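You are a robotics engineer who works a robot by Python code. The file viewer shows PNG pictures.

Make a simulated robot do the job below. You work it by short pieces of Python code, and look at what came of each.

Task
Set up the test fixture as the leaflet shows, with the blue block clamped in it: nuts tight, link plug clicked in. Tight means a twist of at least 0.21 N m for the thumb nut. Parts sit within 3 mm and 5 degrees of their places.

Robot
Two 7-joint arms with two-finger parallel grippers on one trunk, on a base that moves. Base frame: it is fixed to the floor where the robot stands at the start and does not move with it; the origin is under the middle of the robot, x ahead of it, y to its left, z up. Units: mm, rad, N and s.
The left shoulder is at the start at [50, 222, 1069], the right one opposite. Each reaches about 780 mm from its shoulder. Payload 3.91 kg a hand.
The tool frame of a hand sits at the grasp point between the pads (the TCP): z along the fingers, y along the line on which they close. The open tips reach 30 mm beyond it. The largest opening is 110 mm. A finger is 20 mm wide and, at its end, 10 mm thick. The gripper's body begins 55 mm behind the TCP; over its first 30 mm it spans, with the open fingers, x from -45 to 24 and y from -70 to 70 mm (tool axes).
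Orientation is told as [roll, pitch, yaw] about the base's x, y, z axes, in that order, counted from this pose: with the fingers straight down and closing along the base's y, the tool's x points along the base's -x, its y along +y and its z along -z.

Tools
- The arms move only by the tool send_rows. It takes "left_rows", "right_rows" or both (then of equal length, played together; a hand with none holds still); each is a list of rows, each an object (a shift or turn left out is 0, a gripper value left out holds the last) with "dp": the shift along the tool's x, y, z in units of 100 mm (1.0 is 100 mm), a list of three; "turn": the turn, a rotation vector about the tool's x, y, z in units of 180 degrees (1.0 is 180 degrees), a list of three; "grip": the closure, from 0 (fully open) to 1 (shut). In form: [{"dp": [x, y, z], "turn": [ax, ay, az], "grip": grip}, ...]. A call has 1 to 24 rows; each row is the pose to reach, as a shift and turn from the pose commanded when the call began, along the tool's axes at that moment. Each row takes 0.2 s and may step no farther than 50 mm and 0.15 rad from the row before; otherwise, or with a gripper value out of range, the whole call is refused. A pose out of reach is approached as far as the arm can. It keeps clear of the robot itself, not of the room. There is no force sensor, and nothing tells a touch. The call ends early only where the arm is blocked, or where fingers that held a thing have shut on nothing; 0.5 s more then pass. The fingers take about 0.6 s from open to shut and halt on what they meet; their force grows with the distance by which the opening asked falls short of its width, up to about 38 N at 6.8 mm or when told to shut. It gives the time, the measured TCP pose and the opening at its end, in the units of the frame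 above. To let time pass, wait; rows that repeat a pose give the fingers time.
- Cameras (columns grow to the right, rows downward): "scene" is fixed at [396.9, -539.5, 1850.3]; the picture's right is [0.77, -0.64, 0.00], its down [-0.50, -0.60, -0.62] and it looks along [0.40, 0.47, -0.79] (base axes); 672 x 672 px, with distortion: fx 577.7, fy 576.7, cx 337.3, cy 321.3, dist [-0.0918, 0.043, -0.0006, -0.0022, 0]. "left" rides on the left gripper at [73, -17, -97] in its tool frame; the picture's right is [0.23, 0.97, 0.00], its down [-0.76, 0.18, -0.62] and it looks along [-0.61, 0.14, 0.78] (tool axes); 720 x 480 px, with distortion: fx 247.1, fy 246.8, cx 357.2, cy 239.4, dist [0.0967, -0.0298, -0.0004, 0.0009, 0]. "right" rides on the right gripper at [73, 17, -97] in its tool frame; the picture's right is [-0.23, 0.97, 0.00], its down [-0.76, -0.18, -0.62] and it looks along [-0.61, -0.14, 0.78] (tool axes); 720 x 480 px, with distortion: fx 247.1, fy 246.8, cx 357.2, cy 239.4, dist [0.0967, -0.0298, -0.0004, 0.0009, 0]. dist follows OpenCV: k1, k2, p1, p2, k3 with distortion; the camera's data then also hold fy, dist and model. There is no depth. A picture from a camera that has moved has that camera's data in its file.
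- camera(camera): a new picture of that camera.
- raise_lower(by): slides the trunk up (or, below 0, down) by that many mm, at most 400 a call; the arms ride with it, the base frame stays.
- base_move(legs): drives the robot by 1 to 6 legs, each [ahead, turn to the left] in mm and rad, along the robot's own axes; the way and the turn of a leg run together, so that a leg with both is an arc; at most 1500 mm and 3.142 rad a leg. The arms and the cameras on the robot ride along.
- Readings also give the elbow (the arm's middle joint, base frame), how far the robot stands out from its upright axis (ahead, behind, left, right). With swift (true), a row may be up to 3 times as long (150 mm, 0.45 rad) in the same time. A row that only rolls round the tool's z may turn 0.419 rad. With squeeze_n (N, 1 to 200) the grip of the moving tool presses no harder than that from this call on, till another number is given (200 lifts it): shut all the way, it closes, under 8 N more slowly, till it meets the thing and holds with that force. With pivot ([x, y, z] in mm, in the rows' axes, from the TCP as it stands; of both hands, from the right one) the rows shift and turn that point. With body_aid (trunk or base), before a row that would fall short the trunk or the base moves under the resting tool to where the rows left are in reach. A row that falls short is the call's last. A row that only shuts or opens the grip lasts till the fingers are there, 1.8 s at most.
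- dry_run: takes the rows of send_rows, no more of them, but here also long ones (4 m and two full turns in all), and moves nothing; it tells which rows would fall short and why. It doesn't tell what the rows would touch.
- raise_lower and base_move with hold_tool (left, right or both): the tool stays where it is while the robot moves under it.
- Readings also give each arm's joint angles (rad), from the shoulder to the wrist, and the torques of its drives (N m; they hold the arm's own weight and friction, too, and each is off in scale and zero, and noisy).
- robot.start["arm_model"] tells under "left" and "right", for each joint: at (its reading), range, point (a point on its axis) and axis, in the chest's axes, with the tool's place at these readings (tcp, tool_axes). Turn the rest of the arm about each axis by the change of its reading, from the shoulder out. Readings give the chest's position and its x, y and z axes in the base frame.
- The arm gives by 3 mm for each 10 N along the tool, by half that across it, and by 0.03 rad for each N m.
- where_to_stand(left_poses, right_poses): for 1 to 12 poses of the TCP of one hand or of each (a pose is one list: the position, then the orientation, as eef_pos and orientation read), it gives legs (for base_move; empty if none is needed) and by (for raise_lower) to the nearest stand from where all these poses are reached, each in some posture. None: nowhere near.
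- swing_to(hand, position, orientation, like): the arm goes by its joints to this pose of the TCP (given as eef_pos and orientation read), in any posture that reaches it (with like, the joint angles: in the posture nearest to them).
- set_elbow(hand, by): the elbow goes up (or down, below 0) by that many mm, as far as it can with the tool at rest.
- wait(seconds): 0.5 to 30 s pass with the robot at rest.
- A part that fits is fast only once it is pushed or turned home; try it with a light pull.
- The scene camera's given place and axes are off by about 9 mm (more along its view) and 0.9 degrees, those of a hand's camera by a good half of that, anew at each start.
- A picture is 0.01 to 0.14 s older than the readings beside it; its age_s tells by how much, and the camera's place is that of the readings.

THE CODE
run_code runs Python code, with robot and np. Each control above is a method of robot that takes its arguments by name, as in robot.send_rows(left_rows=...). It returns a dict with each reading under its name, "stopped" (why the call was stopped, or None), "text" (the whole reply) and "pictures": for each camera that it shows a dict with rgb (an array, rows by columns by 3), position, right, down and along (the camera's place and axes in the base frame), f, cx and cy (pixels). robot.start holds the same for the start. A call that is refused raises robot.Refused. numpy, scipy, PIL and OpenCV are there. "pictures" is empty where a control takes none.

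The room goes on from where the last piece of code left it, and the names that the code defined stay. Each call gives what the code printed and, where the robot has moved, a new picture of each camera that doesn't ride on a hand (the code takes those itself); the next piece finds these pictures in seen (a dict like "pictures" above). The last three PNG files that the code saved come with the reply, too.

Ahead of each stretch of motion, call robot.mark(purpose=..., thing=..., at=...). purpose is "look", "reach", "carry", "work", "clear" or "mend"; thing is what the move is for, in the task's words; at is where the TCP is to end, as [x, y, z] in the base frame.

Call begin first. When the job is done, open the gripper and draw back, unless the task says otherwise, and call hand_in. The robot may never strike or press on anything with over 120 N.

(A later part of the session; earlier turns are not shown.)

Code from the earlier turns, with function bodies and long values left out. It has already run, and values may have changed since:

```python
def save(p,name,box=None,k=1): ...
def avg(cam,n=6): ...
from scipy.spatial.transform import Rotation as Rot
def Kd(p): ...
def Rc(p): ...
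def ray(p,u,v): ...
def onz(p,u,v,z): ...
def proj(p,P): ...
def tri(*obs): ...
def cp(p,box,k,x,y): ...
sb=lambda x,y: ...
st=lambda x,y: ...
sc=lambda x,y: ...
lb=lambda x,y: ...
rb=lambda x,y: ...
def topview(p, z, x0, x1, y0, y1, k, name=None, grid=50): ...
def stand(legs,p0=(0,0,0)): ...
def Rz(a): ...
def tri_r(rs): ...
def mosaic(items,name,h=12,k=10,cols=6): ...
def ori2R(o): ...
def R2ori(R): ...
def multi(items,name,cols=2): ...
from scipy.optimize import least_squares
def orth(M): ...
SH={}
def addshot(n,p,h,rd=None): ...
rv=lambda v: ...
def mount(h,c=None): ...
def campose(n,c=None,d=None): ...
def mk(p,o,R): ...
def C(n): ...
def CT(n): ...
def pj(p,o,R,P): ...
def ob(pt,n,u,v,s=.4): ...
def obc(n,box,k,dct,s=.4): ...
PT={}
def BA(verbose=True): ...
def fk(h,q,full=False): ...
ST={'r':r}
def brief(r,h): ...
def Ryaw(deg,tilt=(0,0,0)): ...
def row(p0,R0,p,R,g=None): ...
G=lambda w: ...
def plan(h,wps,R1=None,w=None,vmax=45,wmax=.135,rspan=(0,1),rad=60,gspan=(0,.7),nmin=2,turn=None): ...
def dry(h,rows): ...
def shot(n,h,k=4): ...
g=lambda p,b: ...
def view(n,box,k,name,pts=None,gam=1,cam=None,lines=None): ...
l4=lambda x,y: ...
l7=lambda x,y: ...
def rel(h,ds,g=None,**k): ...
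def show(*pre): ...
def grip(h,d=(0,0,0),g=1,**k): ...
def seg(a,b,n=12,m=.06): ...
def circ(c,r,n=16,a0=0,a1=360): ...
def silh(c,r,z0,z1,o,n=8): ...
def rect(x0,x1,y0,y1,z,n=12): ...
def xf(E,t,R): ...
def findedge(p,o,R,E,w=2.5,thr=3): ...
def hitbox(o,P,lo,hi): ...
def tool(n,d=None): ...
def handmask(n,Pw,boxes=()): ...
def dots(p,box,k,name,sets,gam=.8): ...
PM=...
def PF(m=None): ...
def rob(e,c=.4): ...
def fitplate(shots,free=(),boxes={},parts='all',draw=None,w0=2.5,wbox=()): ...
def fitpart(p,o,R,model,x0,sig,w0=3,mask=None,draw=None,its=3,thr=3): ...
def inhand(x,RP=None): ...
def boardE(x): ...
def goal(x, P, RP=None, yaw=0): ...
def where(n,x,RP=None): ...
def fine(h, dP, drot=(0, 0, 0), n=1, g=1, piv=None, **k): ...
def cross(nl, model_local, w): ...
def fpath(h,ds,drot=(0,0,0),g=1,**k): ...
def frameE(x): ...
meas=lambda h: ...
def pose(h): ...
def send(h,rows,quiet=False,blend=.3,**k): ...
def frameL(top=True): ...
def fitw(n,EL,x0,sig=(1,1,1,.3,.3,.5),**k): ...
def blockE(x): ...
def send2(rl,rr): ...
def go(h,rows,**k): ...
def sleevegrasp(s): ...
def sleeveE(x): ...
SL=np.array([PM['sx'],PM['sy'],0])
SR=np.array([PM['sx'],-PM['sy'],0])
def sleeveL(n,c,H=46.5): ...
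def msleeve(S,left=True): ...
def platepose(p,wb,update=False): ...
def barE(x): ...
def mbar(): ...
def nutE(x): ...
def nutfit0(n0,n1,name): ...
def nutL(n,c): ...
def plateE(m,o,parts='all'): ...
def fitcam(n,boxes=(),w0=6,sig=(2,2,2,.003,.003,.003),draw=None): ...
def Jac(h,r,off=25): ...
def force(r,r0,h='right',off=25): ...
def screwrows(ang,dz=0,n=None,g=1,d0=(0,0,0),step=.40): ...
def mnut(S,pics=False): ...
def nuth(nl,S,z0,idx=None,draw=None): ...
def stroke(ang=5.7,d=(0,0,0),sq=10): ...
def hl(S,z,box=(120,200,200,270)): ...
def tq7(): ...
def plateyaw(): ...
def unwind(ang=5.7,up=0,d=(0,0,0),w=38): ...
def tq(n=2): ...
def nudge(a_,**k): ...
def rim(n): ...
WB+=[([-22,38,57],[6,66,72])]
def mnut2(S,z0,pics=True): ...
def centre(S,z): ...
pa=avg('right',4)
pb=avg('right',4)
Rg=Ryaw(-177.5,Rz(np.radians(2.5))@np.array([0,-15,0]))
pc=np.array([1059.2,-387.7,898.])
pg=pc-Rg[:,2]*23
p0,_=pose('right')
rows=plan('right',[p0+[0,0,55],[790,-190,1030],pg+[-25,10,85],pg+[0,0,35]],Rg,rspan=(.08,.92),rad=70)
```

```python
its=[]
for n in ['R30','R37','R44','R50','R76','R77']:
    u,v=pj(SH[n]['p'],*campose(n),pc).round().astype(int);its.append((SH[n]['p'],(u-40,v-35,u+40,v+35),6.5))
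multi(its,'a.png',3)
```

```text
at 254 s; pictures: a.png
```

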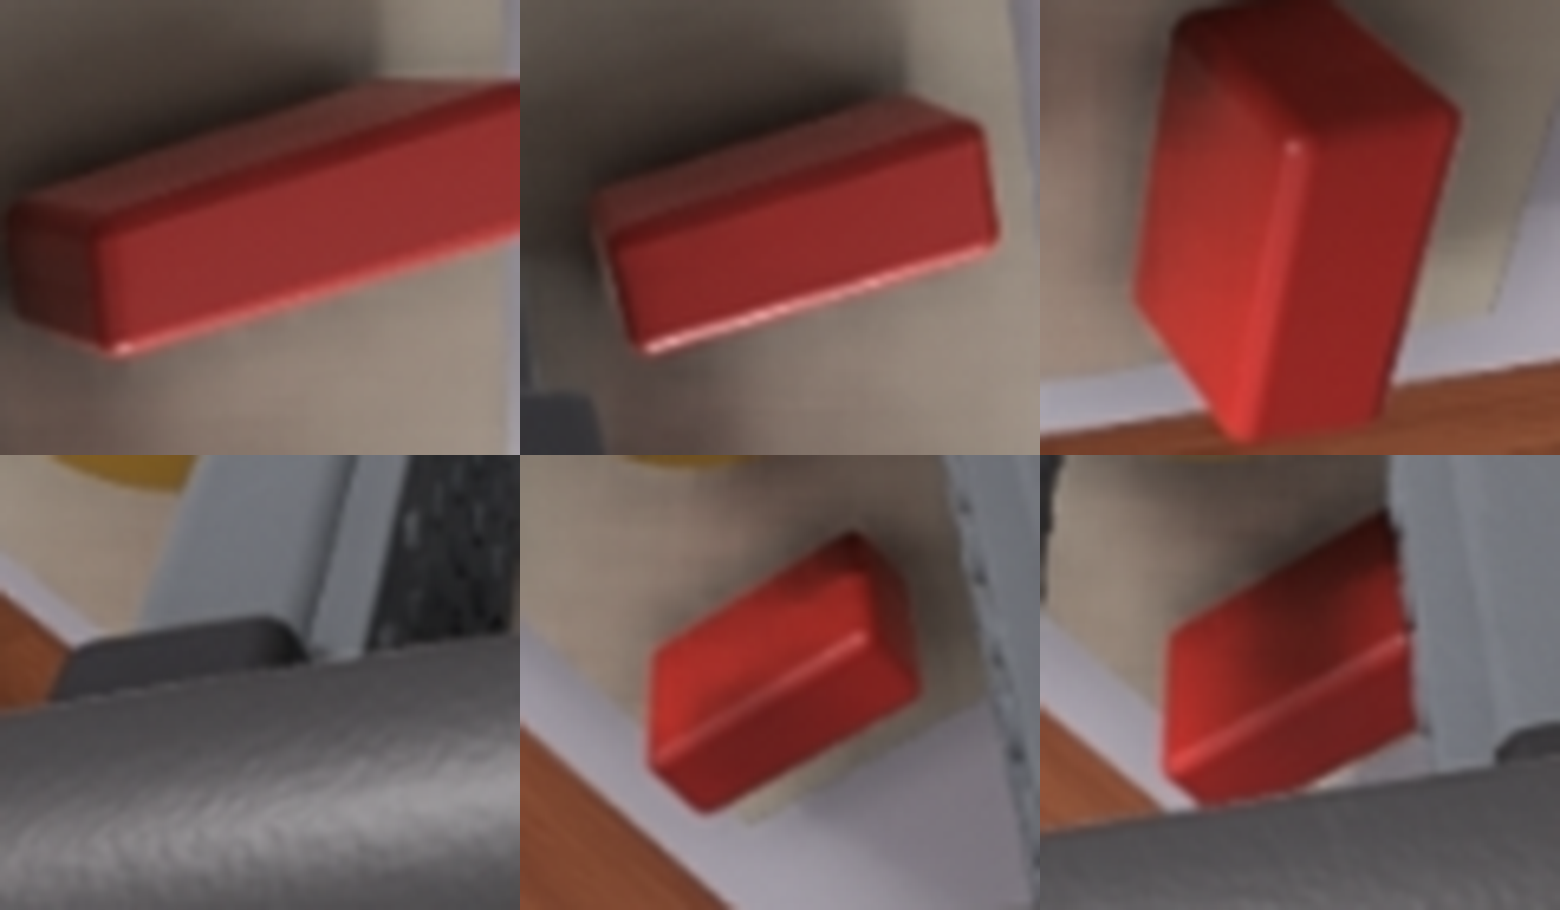

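```python
def rbox(ol,hx,hy,H,r=1.2,n=10):
    # origin at top centre; silhouette as seen from ol (local)
    h=np.array([hx-r,hy-r,H/2-r]);c=np.array([0,0,-H/2]);o=ol-c;E=[]
    for a in range(3):
        b,d=[k for k in range(3) if k!=a]
        for sb in(1,-1):
            for sd in(1,-1):
                E.append((a,b,d,sb,sd,(sb*o[b]>h[b]+r)!=(sd*o[d]>h[d]+r)))
    return E
def rboxE(ol,dims,topo,r=1.2):
    hx,hy,H=dims;h=np.array([hx-r,hy-r,H/2-r]);c=np.array([0,0,-H/2]);o=ol-c;E=[]
    for a,b,d,sb,sd,s in topo:
        if not s: continue
        p=np.zeros(3);p[b]=sb*h[b];p[d]=sd*h[d];e=np.eye(3)[a];nn=np.cross(e,o-p);nn/=np.linalg.norm(nn)
        if nn[b]*sb+nn[d]*sd<0: nn=-nn
        E.append(seg(c+p+r*nn-h[a]*e,c+p+r*nn+h[a]*e,[6,16,6][a],.1))
    return np.vstack(E)
def plugE(t,R,o,dims,topo): return xf(rboxE(R.T@(o-t),dims,topo),t,R)
ns=['P1','R30','R37','R44','R43','R76','R29','R36']
x=np.r_[1059.2,-387.7,904.75,2.5,5.5,15.5,20,np.zeros(3*len(ns))]
topo={n:rbox(Rz(np.radians(2.5)).T@(campose(n)[0]-x[:3]),5.5,15.5,20) for n in ns}
def mE(x,i): return plugE(x[:3]+x[7+3*i:10+3*i],Rz(np.radians(x[3])),campose(ns[i])[0],x[4:7],topo[ns[i]])
for it in range(4):
    D=[]
    for i,n in enumerate(ns):
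        E=mE(x,i);uv,nn,ok=findedge(SH[n]['p'],*campose(n),E,4 if it<2 else 1.5);D.append((uv,nn,ok&handmask(n,E[:,:3])))
    f=lambda x:np.concatenate([rob(((pj(SH[n]['p'],*campose(n),mE(x,i)[:,:3])-D[i][0])*D[i][1]).sum(1)[D[i][2]],1 if it<2 else .4)/.4 for i,n in enumerate(ns)]+[x[7:]/.5])
    x=least_squares(f,x).x
print(x[:7]);print(x[7:].reshape(-1,3));print(np.median(np.abs(f(x)))*.4)
xp=x.copy()
dots(SH['P1']['p'],(320,165,400,225),14,'a.png',[(D[0][0][D[0][2]],(0,0,255)),(pj(SH['P1']['p'],*campose('P1'),mE(x,0)[:,:3]),(0,255,0))])
dots(SH['R44']['p'],(470,170,570,270),10,'b.png',[(D[3][0][D[3][2]],(0,0,255)),(pj(SH['R44']['p'],*campose('R44'),mE(x,3)[:,:3]),(0,255,0))])
t_,R_=tool('P1');print(t_,pose('right')[0],R_.T@(x[:3]+x[7:10]-t_+[0,0,35-6.75]))
```

```text
[1059.49 -387.79  905.54    1.49    5.34   15.71   22.19]
[[ 0.11  0.8  -0.47]
 [ 0.68 -0.25  0.15]
 [ 0.16 -0.13 -0.53]
 [-0.91 -0.39  0.77]
 [-0.52  0.18  0.53]
 [ 0.07 -0.68  0.15]
 [ 0.11  0.23 -0.08]
 [ 0.31  0.23 -0.52]]
0.19662809764733172
[1054.77 -388.16  955.82] [1053.57 -388.24  955.18] [-1.2  -0.94 22.99]
at 254 s; pictures: a.png, b.png
```

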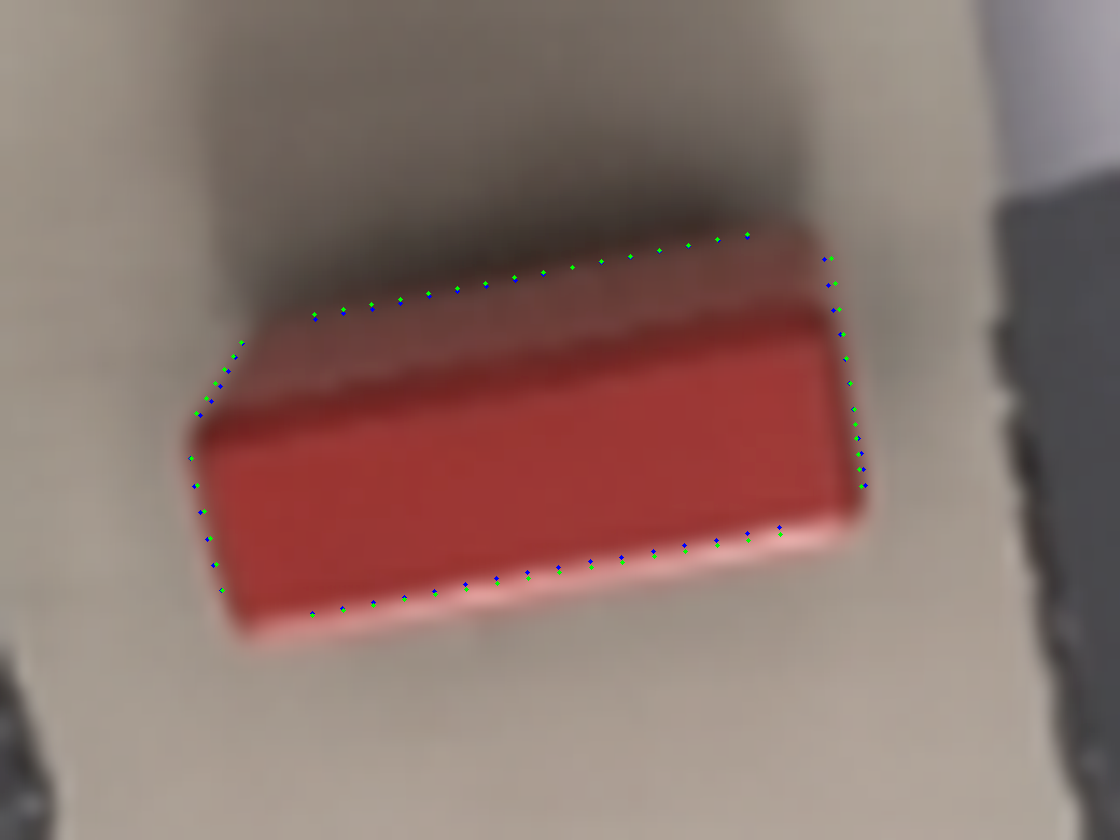

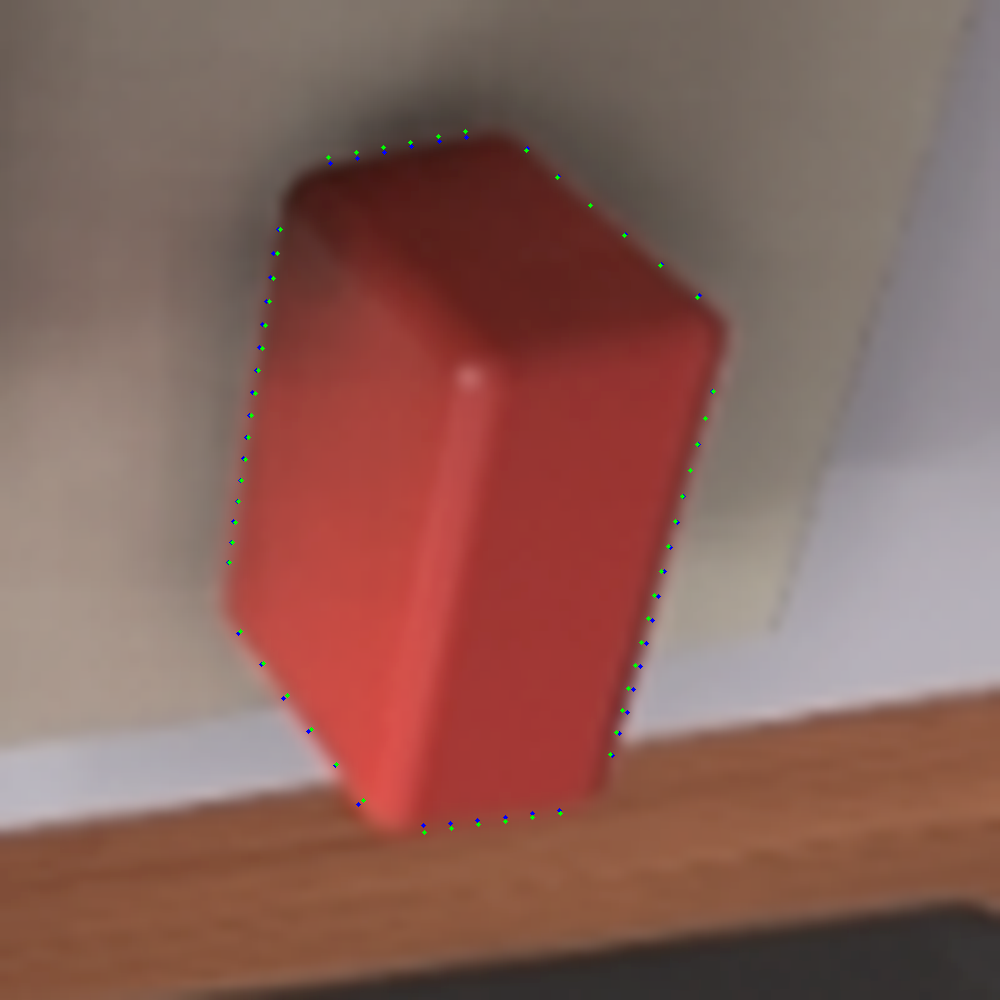

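```python
for it in range(2):
    D=[]
    for i,n in enumerate(ns):
        E=mE(x,i);uv,nn,ok=findedge(SH[n]['p'],*campose(n),E,1.5);ok&=handmask(n,E[:,:3])
        if campose(n)[0][0]>1060: ok&=~((np.abs(E[:,4])>.9)&(E[:,0]<1059))
        D.append((uv,nn,ok))
    x=least_squares(f,x).x
print(x[:10]);xp=x.copy();PD=xp[4:7].copy()
t_,R_=tool('P1');Rg=Ryaw(-180+xp[3],Rz(np.radians(xp[3]))@np.array([0,-15,0]))
tg=xp[:3]+xp[7:10]-[0,0,8]-Rg[:,2]*23
pg=pose('right')[0]+tg-t_;print(pg)
go('right',plan('right',[pg+[0,0,22],pg],Rg,rspan=(0,.4),rad=5,vmax=12))
shot('P2','right')
def fitplug(n,x0,sig=(1.5,1.5,1.5,.3,.3,1.5),draw=None,nohl=True,w0=3):
    o,R=campose(n);tp_=rbox(rv(np.radians(x0[3:6])).T@(o-x0[:3]),*PD)
    md=lambda x:plugE(x[:3],rv(np.radians(x[3:6])),o,PD,tp_);E=md(np.array(x0));bad=(np.abs(E[:,4])>.9)&(E[:,0]<x0[0])&(o[0]>x0[0])&nohl
    return fitpart(SH[n]['p'],o,R,md,x0,sig,w0=w0,mask=lambda P:handmask(n,P)&~bad,draw=draw,its=4)
x2=fitplug('P2',np.r_[xp[:3]+xp[7:10],0,0,xp[3]],draw=((290,150,430,250),9,'a.png'))
t_,R_=tool('P2');print(R_.T@(x2[:3]-[0,0,8]-t_),np.degrees(Rot.from_matrix(R_@Rg.T).as_rotvec()))
```

```text
[1059.44 -387.8   905.8     1.64    5.58   15.6    21.83   -0.01    0.73    0.19]
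[1052.27 -387.33  919.57]
t 254.8 None right [1053.1, -386.0, 920.6] [-0.001, 0.267, -3.113] w 42.5 err [0.8 1.3 1. ] [ 1. -5.  0.] 
  q [1.175, 1.585, -1.522, 0.586, -1.25, 1.121, -0.099] tq [2.83, 6.99, 3.52, -1.49, 0.14, -0.35, -0.07]
  n 40 / 56 med px 0.13 x [1058.41 -388.47  906.33   -0.01   -0.06    2.3 ]
[-0.94  1.85 22.92] [ 0.02 -0.29  0.09]
at 255 s; pictures: scene, a.png
```

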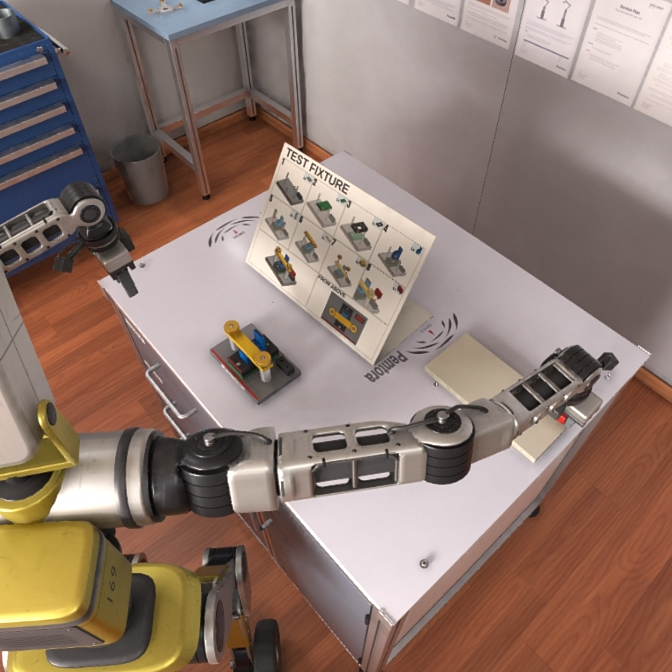

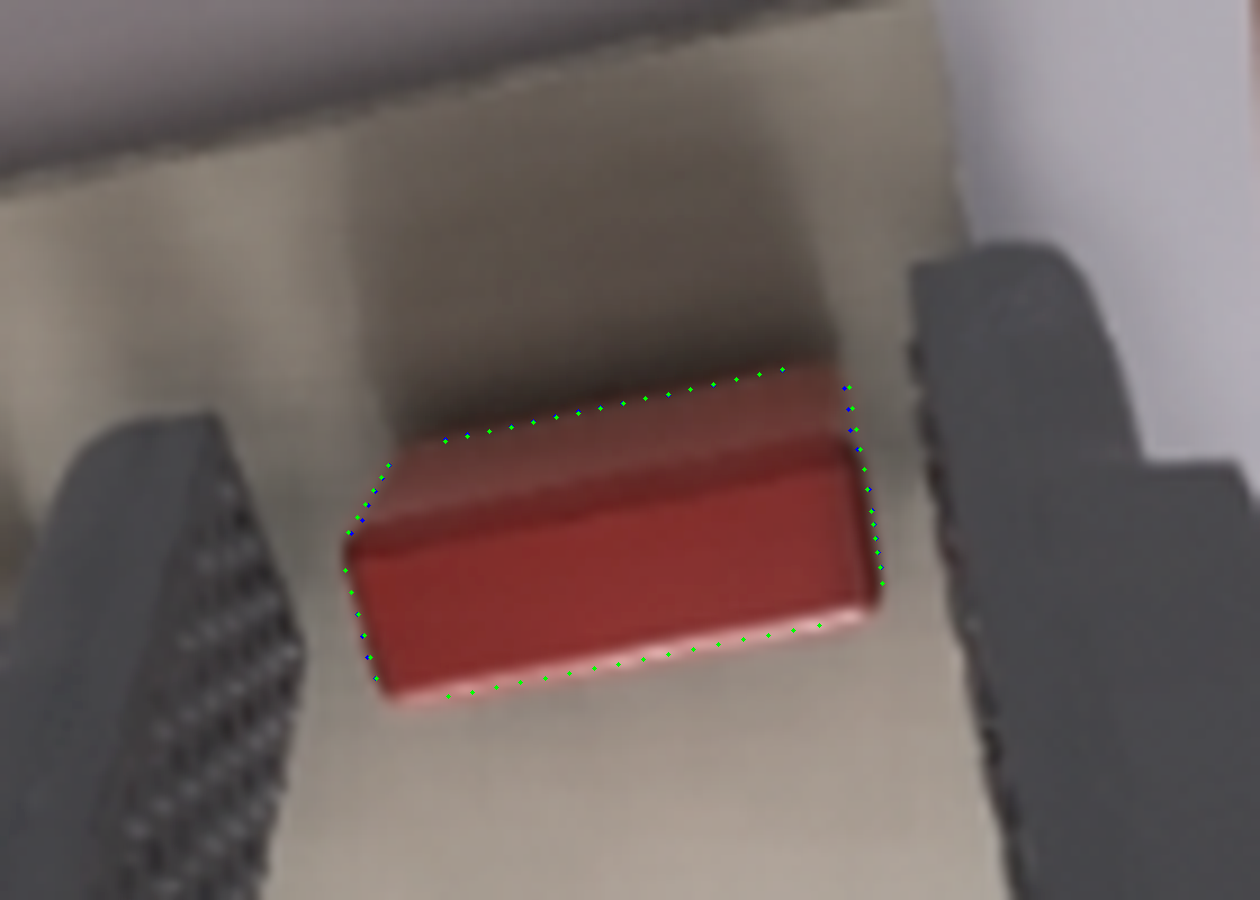

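```python
free=[ST['r']]
grip('right',[-.7,-2.0,0],1,squeeze_n=200)
shot('P3','right')
x3=fitplug('P3',x2,draw=((290,150,430,250),9,'a.png'))
t_,R_=tool('P3');print(R_.T@(x3[:3]-[0,0,8]-t_),np.degrees(Rot.from_matrix(R_@Rg.T).as_rotvec()),force(ST['r'],free))
```

```text
t 255.4 None right [1053.1, -387.5, 921.9] [-0.001, 0.267, -3.113] w 30.6 err [1.3 1.4 2. ] [ 1. -4.  0.] 
  q [1.171, 1.592, -1.524, 0.597, -1.244, 1.117, -0.098] tq [2.84, 6.49, 3.6, -2.22, 0.01, -0.27, -0.07]
  n 16 / 56 med px 0.06 x [1059.94 -388.42  906.01   -0.01   -0.08    1.95]
[-0.4   1.21 24.31] [ 0.   -0.31  0.04] [-0.4  -0.55  0.43 -0.01]
at 255 s; pictures: scene, a.png
```

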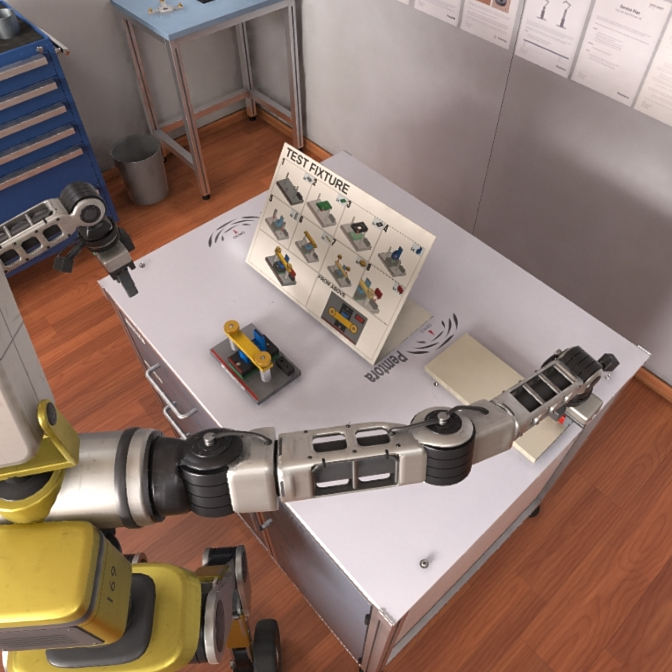

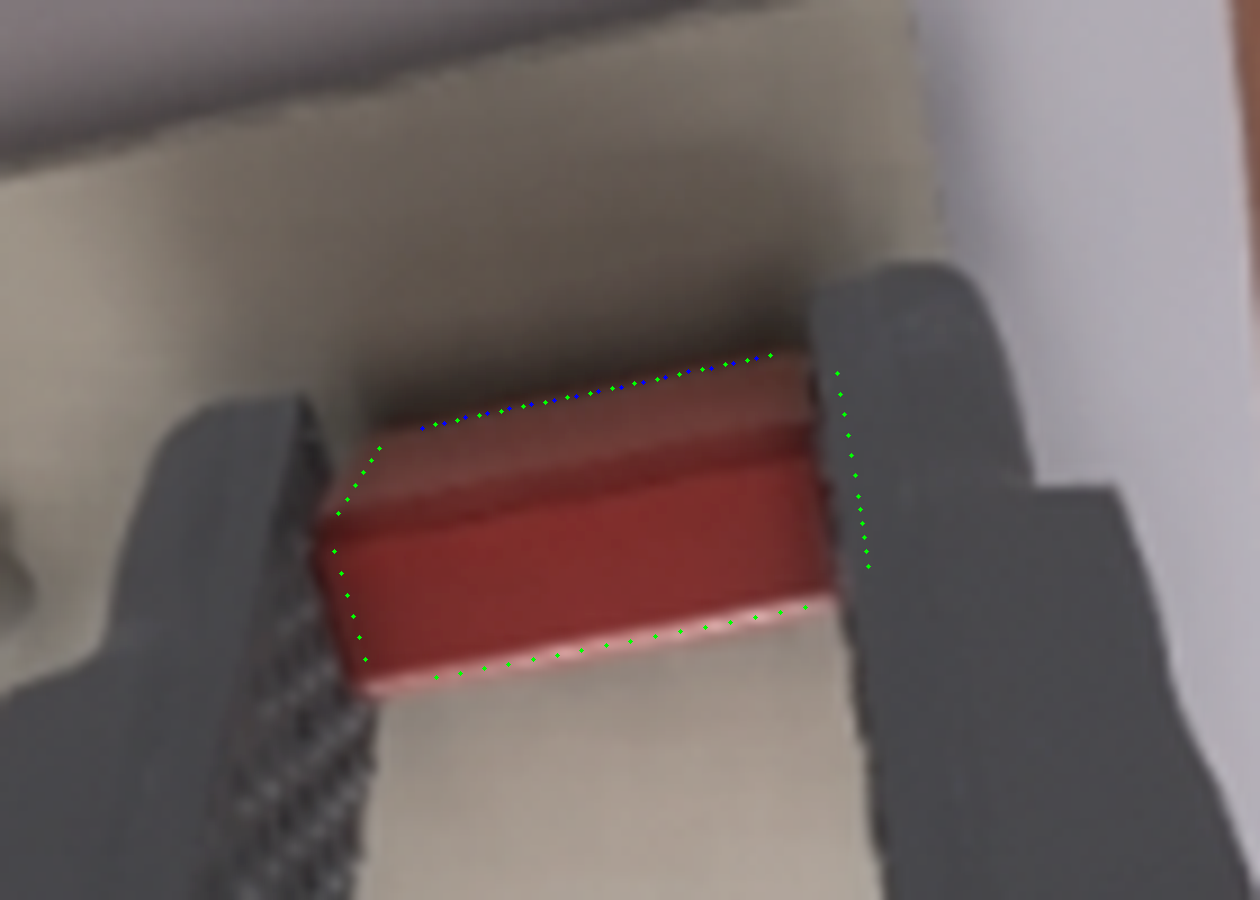

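```python
tp,Rp=PF();K=np.array([PM['kx'],PM['ky'],PM['kh']]);print(K,PM)
robot.mark(purpose='carry',thing='link plug',at=(tp+Rp@(K+[-6,0,38])).tolist())
rel('right',[[.3,.3,3],[.5,.5,9],[.5,.5,18],[.5,.5,30],[.5,.5,40]],g=1)
shot('P4','right')
save(SH['P4']['p'],'a.png',(290,130,430,250),9)
sc=avg('scene');save(sc,'b.png',(520,350,640,460),9)
```

```text
[ 34.82 -57.8   16.25] {'x': 690.7080998867636, 'y': 96.25259217449131, 'z': 884.6277834698859, 'yaw': 1.8033461832200983, 'hx': 54.601240278851364, 'hy': 84.97358832138612, 'st0': -53.603058137100014, 'st1': -49.10635422138146, 'px': 37.137097059133566, 'r1': 4.938033045604773, 'r2': 2.7644582410153737, 'ph': 20.94281785731355, 'sx': -8.024377400877901, 'sy': 52.17447058434192, 'sr': 3.7759946778283537, 'tr': 3.945986400401527, 'sh': 70.20407781993279, 'kx': 34.82108809516762, 'ky': -57.801676028866645, 'ka': 8.989105977454281, 'kb': 19.78237318178978, 'kh': 16.25284536008962, 'hd': 9.457242735325595, 'hr': 2.0888309742357096, 'hyr': 84.3666457126124, 'fx': 0.2793192685565125, 'fy': 0.3428109311399981, 'fz': 24.849615153657467, 'fa': -0.314246140752658, 'bx0': 16.7, 'bx1': 22.9, 'by': 0.0, 'bz': 73.0, 'ba': 0.0}
t 256.9 None right [1052.8, -389.1, 962.9] [-0.001, 0.267, -3.113] w 30.6 err [ 0.1 -1.1  2.4] [ 1. -3.  0.] 
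  q [1.251, 1.625, -1.368, 0.63, -1.45, 1.25, -0.065] tq [2.88, 5.62, 4.21, -1.02, -0.03, -0.2, -0.08]
at 257 s; pictures: scene, a.png, b.png
```

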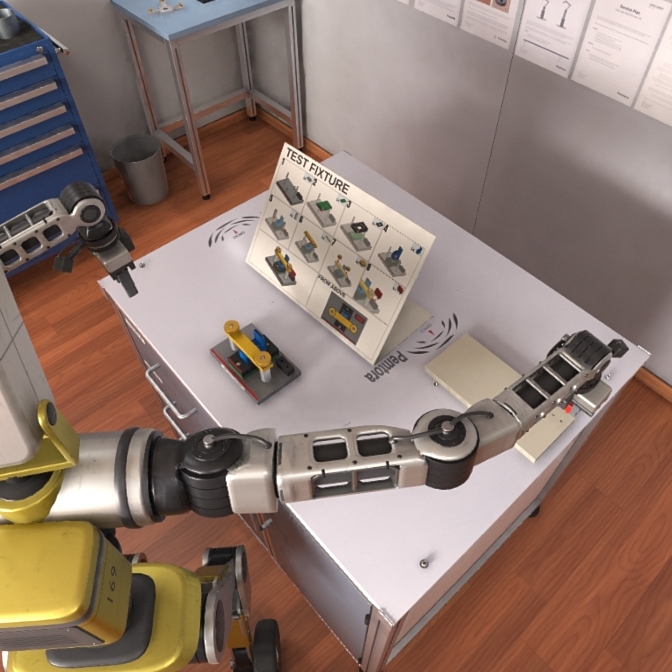

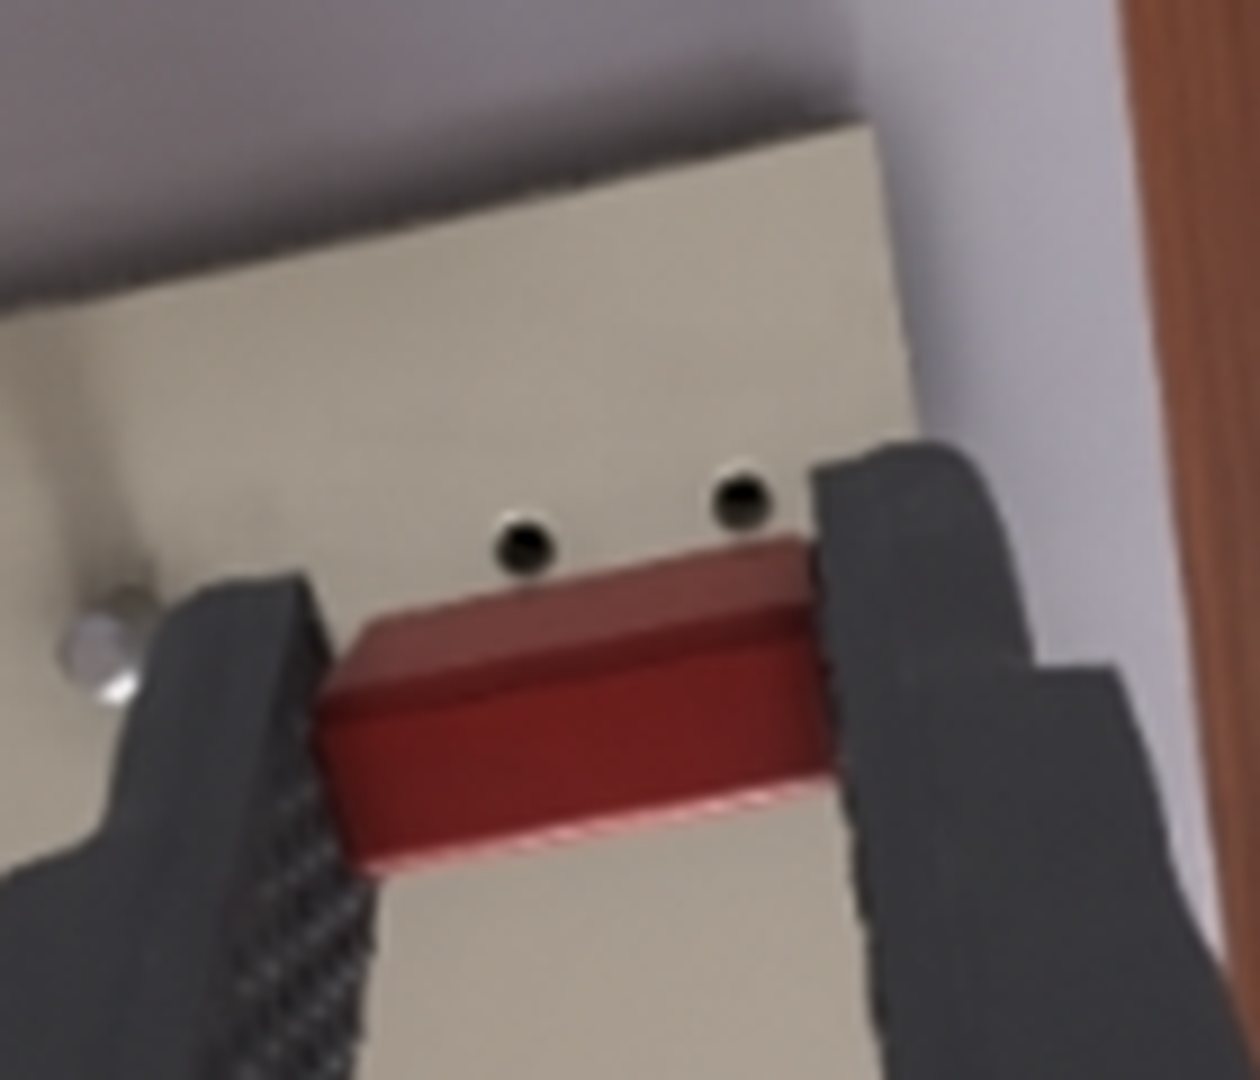

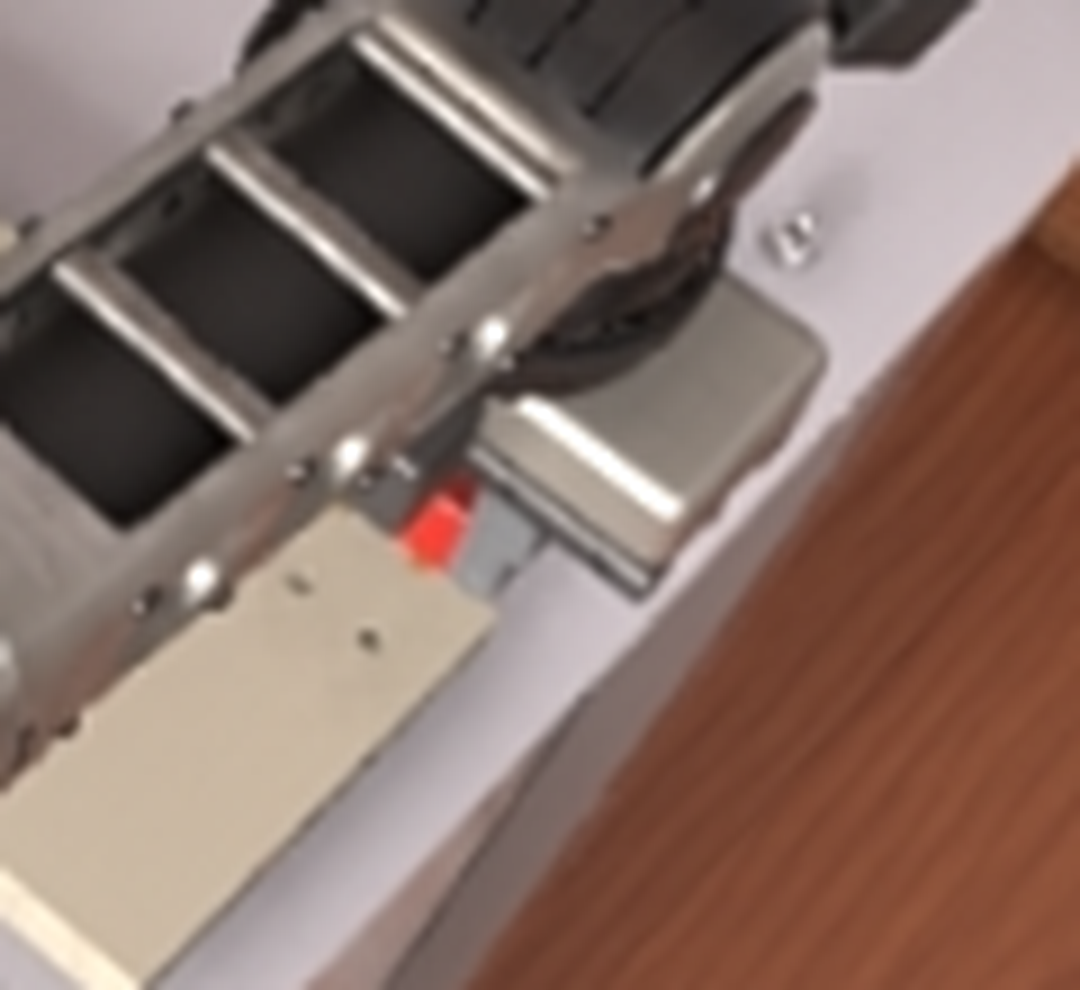

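```python
RPP=Rg.T@Rz(np.radians(xp[3]))
def redpic(p):
    a=p['rgb'].astype(float);d=a[...,0]-a[...,1];d=np.clip(d,0,45)*4
    return dict(p,rgb=np.repeat(d[...,None],3,2).astype(np.uint8))
mo,mR=mount('right')
xq=np.r_[np.array([-.4,-.1,24.3])+RPP@[0,0,8],0,.3,0]
a_,A_=inhand(xq,RPP);tpq=rbox(A_.T@(mo-a_),*PD)
def plugT(x):
    a,A=inhand(x,RPP);return plugE(a,A,mo,[x[6],PD[1],PD[2]],tpq)
def fitq(n,x0,draw=None,sig=(1,1,1.5,.4,.4,1,.3)):
    p=SH[n]['p'];x=fitpart(redpic(p),mo,mR,plugT,x0,sig,w0=3,mask=lambda P:P[:,1]<13.5,its=4)
    if draw: dots(p,(290,150,430,250),9,draw,[(pj(p,mo,mR,plugT(x)[:,:3]),(0,255,0))])
    return x
xq=np.r_[xq,PD[0]];print(xq)
xq3=fitq('P3',xq);xq=fitq('P4',xq,'a.png')
p1,R1=goal(xq,K+[0,0,PD[2]+26],RPP);print(p1,R1)
rows=plan('right',[pose('right')[0]+[-40,20,45],[770,-170,1010],p1+[0,-35,35],p1],R1,w=0,gspan=(0,1),rad=70)
print(len(rows),robot.dry_run(right_rows=rows)['text'])
```

```text
[ 1.67 -0.1  16.57  0.    0.3   0.    5.58]
  n 44 / 56 med px 0.09 x [ 1.5   0.06 15.79 -0.01  0.36 -0.14  5.93]
  n 44 / 56 med px 0.05 x [ 1.44  0.   15.88  0.02  0.33 -0.05  5.87]
[721.92  39.41 963.71] [[ 0.97  0.03  0.25]
 [ 0.03 -1.    0.01]
 [ 0.25  0.   -0.97]]
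15 every row is in reach
at 257 s; pictures: scene, a.png
```

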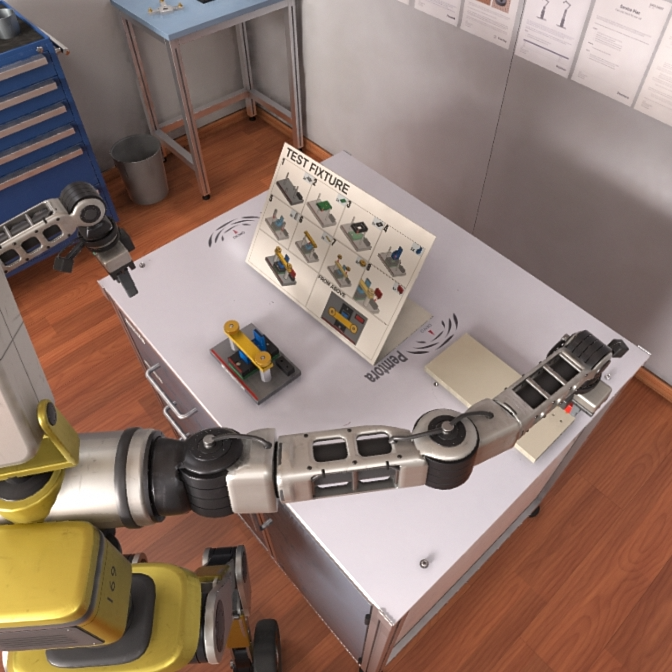

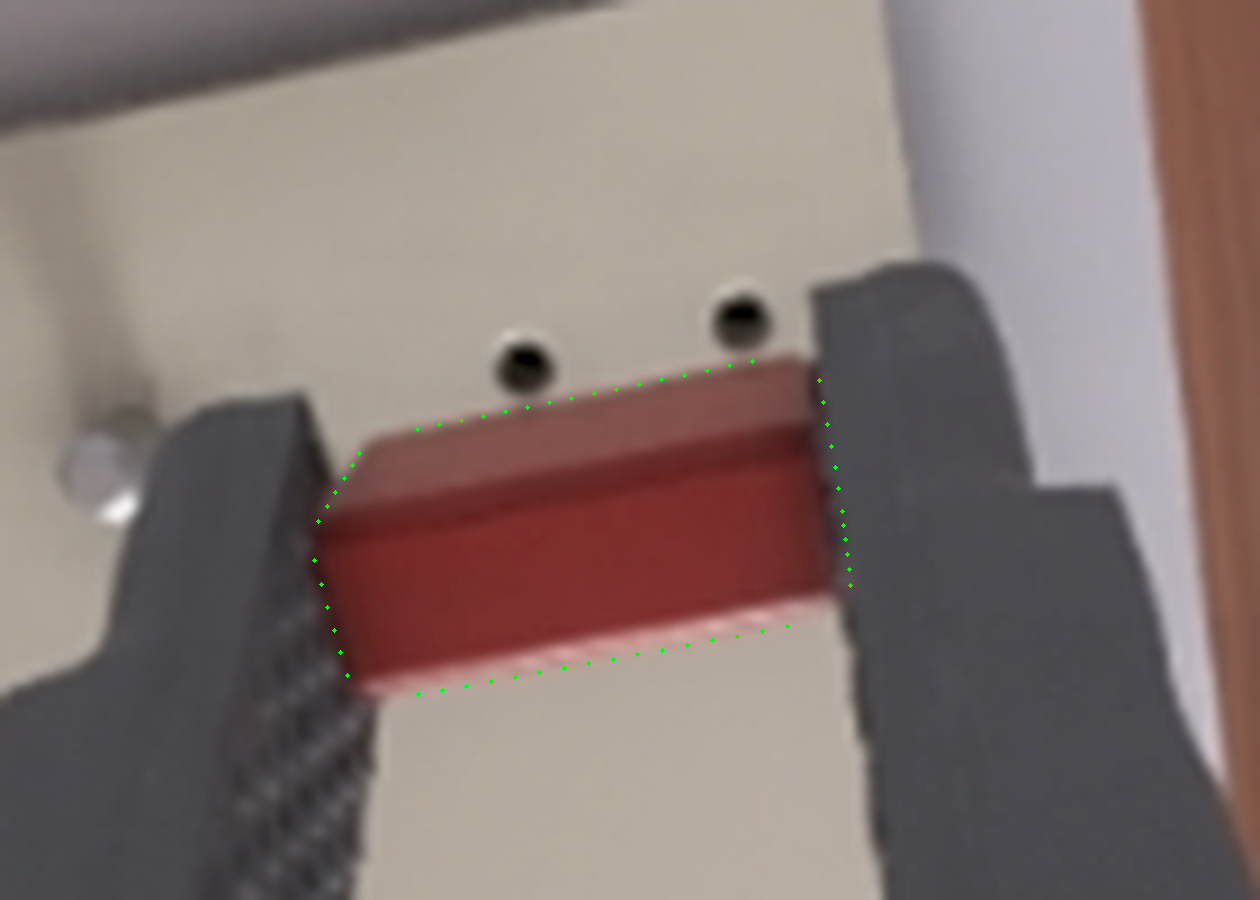

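```python
go('right',rows)
free=[ST['r']]
shot('P5','right');shot('L89','left')
save(SH['P5']['p'],'a.png',(150,100,470,330),4.5)
save(SH['L89']['p'],'b.png',(0,130,230,300),6)
```

```text
t 260.2 None right [722.8, 39.6, 960.8] [0.0, 0.258, -3.112] w 30.6 err [ 0.9  0.2 -2.9] [ 0. -2. -1.] 
  q [1.255, 1.155, -1.25, 2.164, -1.902, 1.752, 1.887] tq [7.86, 2.6, 6.07, -0.25, -0.3, -0.03, -0.09]
at 260 s; pictures: scene, a.png, b.png
```

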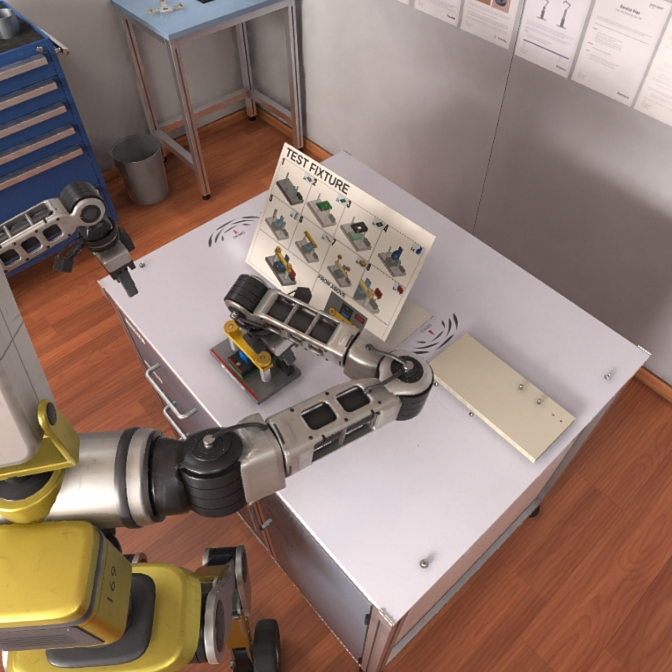

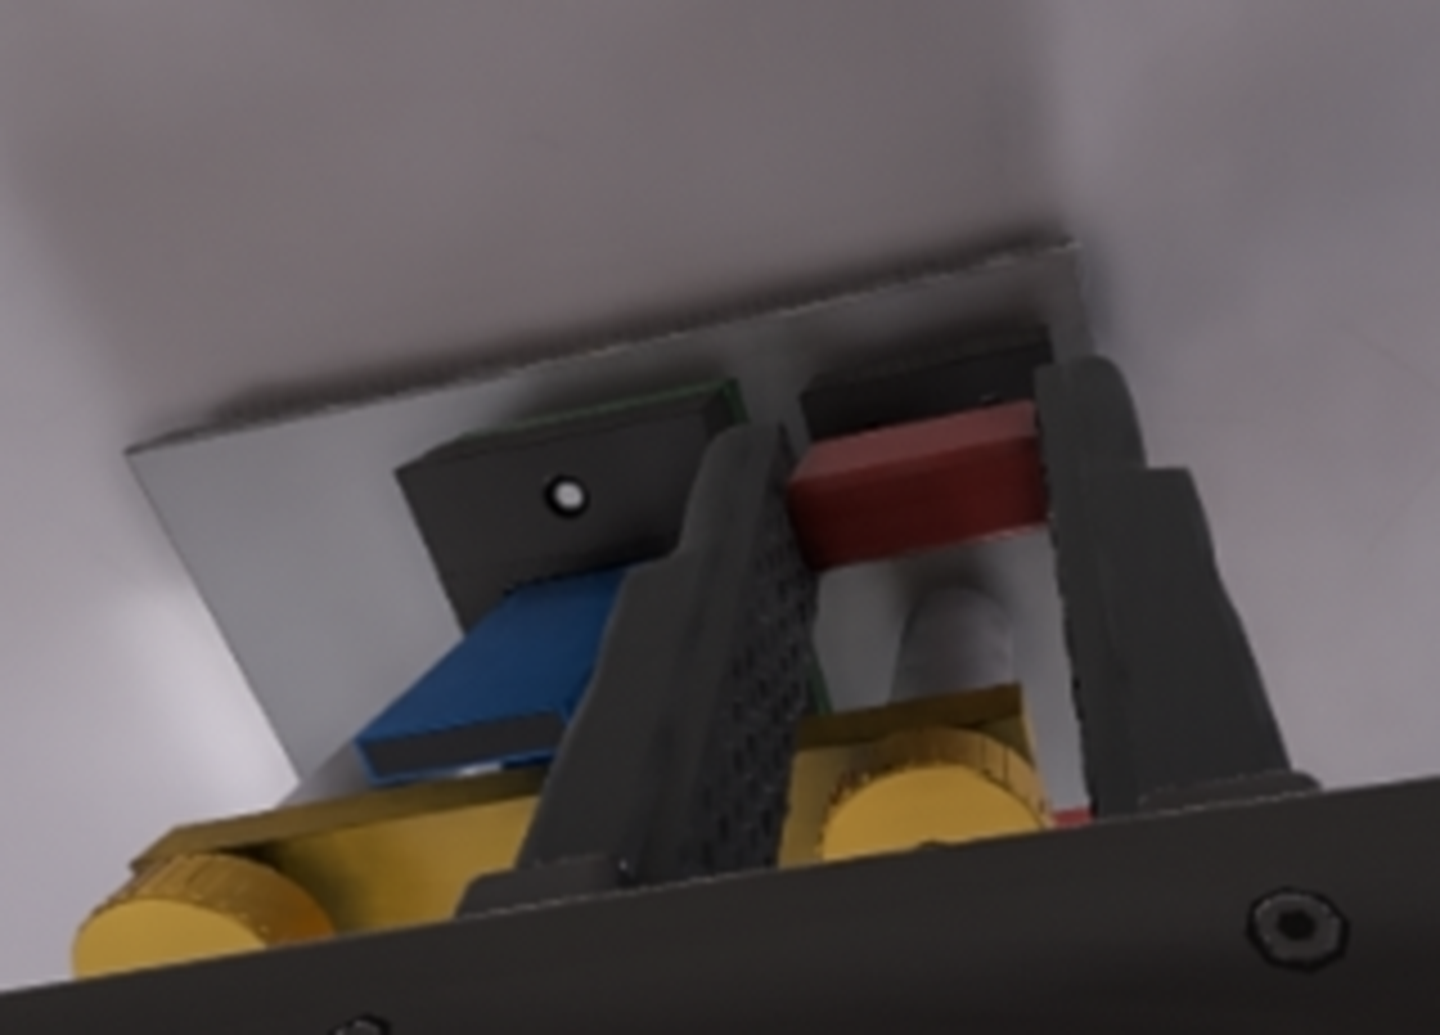

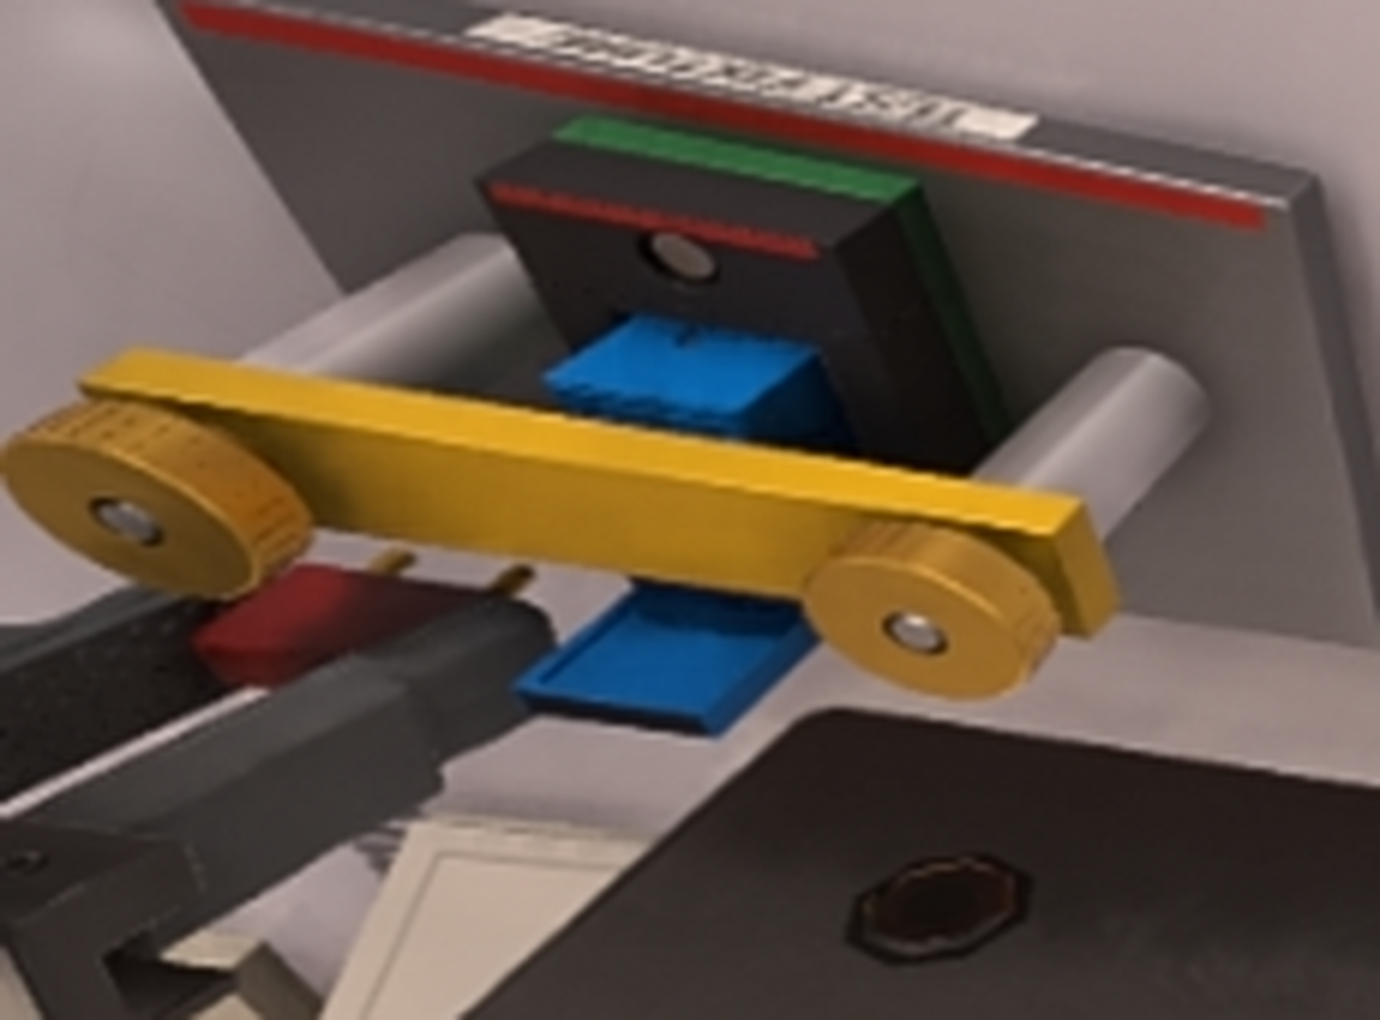

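```python
PB=([-10,-16,14],[8,16,39])
WB2=WB+[([-22,-66,57],[6,-38,72])]
print('raw',where('P5',xq,RPP)[0]-K)
fitplate(['P5'],boxes={'P5':[PB]},wbox=WB2,draw=('P5',(160,130,420,310),5.5,'a.png'))
print('fit',where('P5',xq,RPP)[0]-K,where('P5',xq,RPP)[1])
fitplate(['L89'],wbox=WB2)
def pluglines(t,R,L=12):
    hx,hy,H=xq[6],PD[1],PD[2];ls=[]
    for z in(0,-H): ls.append([[hx,hy,z],[hx,-hy,z],[-hx,-hy,z],[-hx,hy,z],[hx,hy,z]])
    for s in(1,-1): ls.append([[0,s*9.5,-H],[0,s*9.5,-H-L]])
    return [t+np.array(l)@R.T for l in ls]
t_,R_=tool('P5');a_,A_=inhand(xq,RPP)
view('L89',(20,205,110,255),16,'b.png',lines=pluglines(t_+R_@a_,R_@A_),gam=.8);
```

```text
raw [ 0.72  0.08 45.5 ]
P5 28 med px 0.2 [-0.56 -0.43 -0.29 -0.4   0.21 -0.01]
fit [ 0.14 -0.34 45.2 ] [-0.11 -0.11 -0.07]
L89 77 med px 0.21 [-0.35 -0.45  0.3  -0.52  0.31 -0.69]
at 260 s; pictures: a.png, b.png
```

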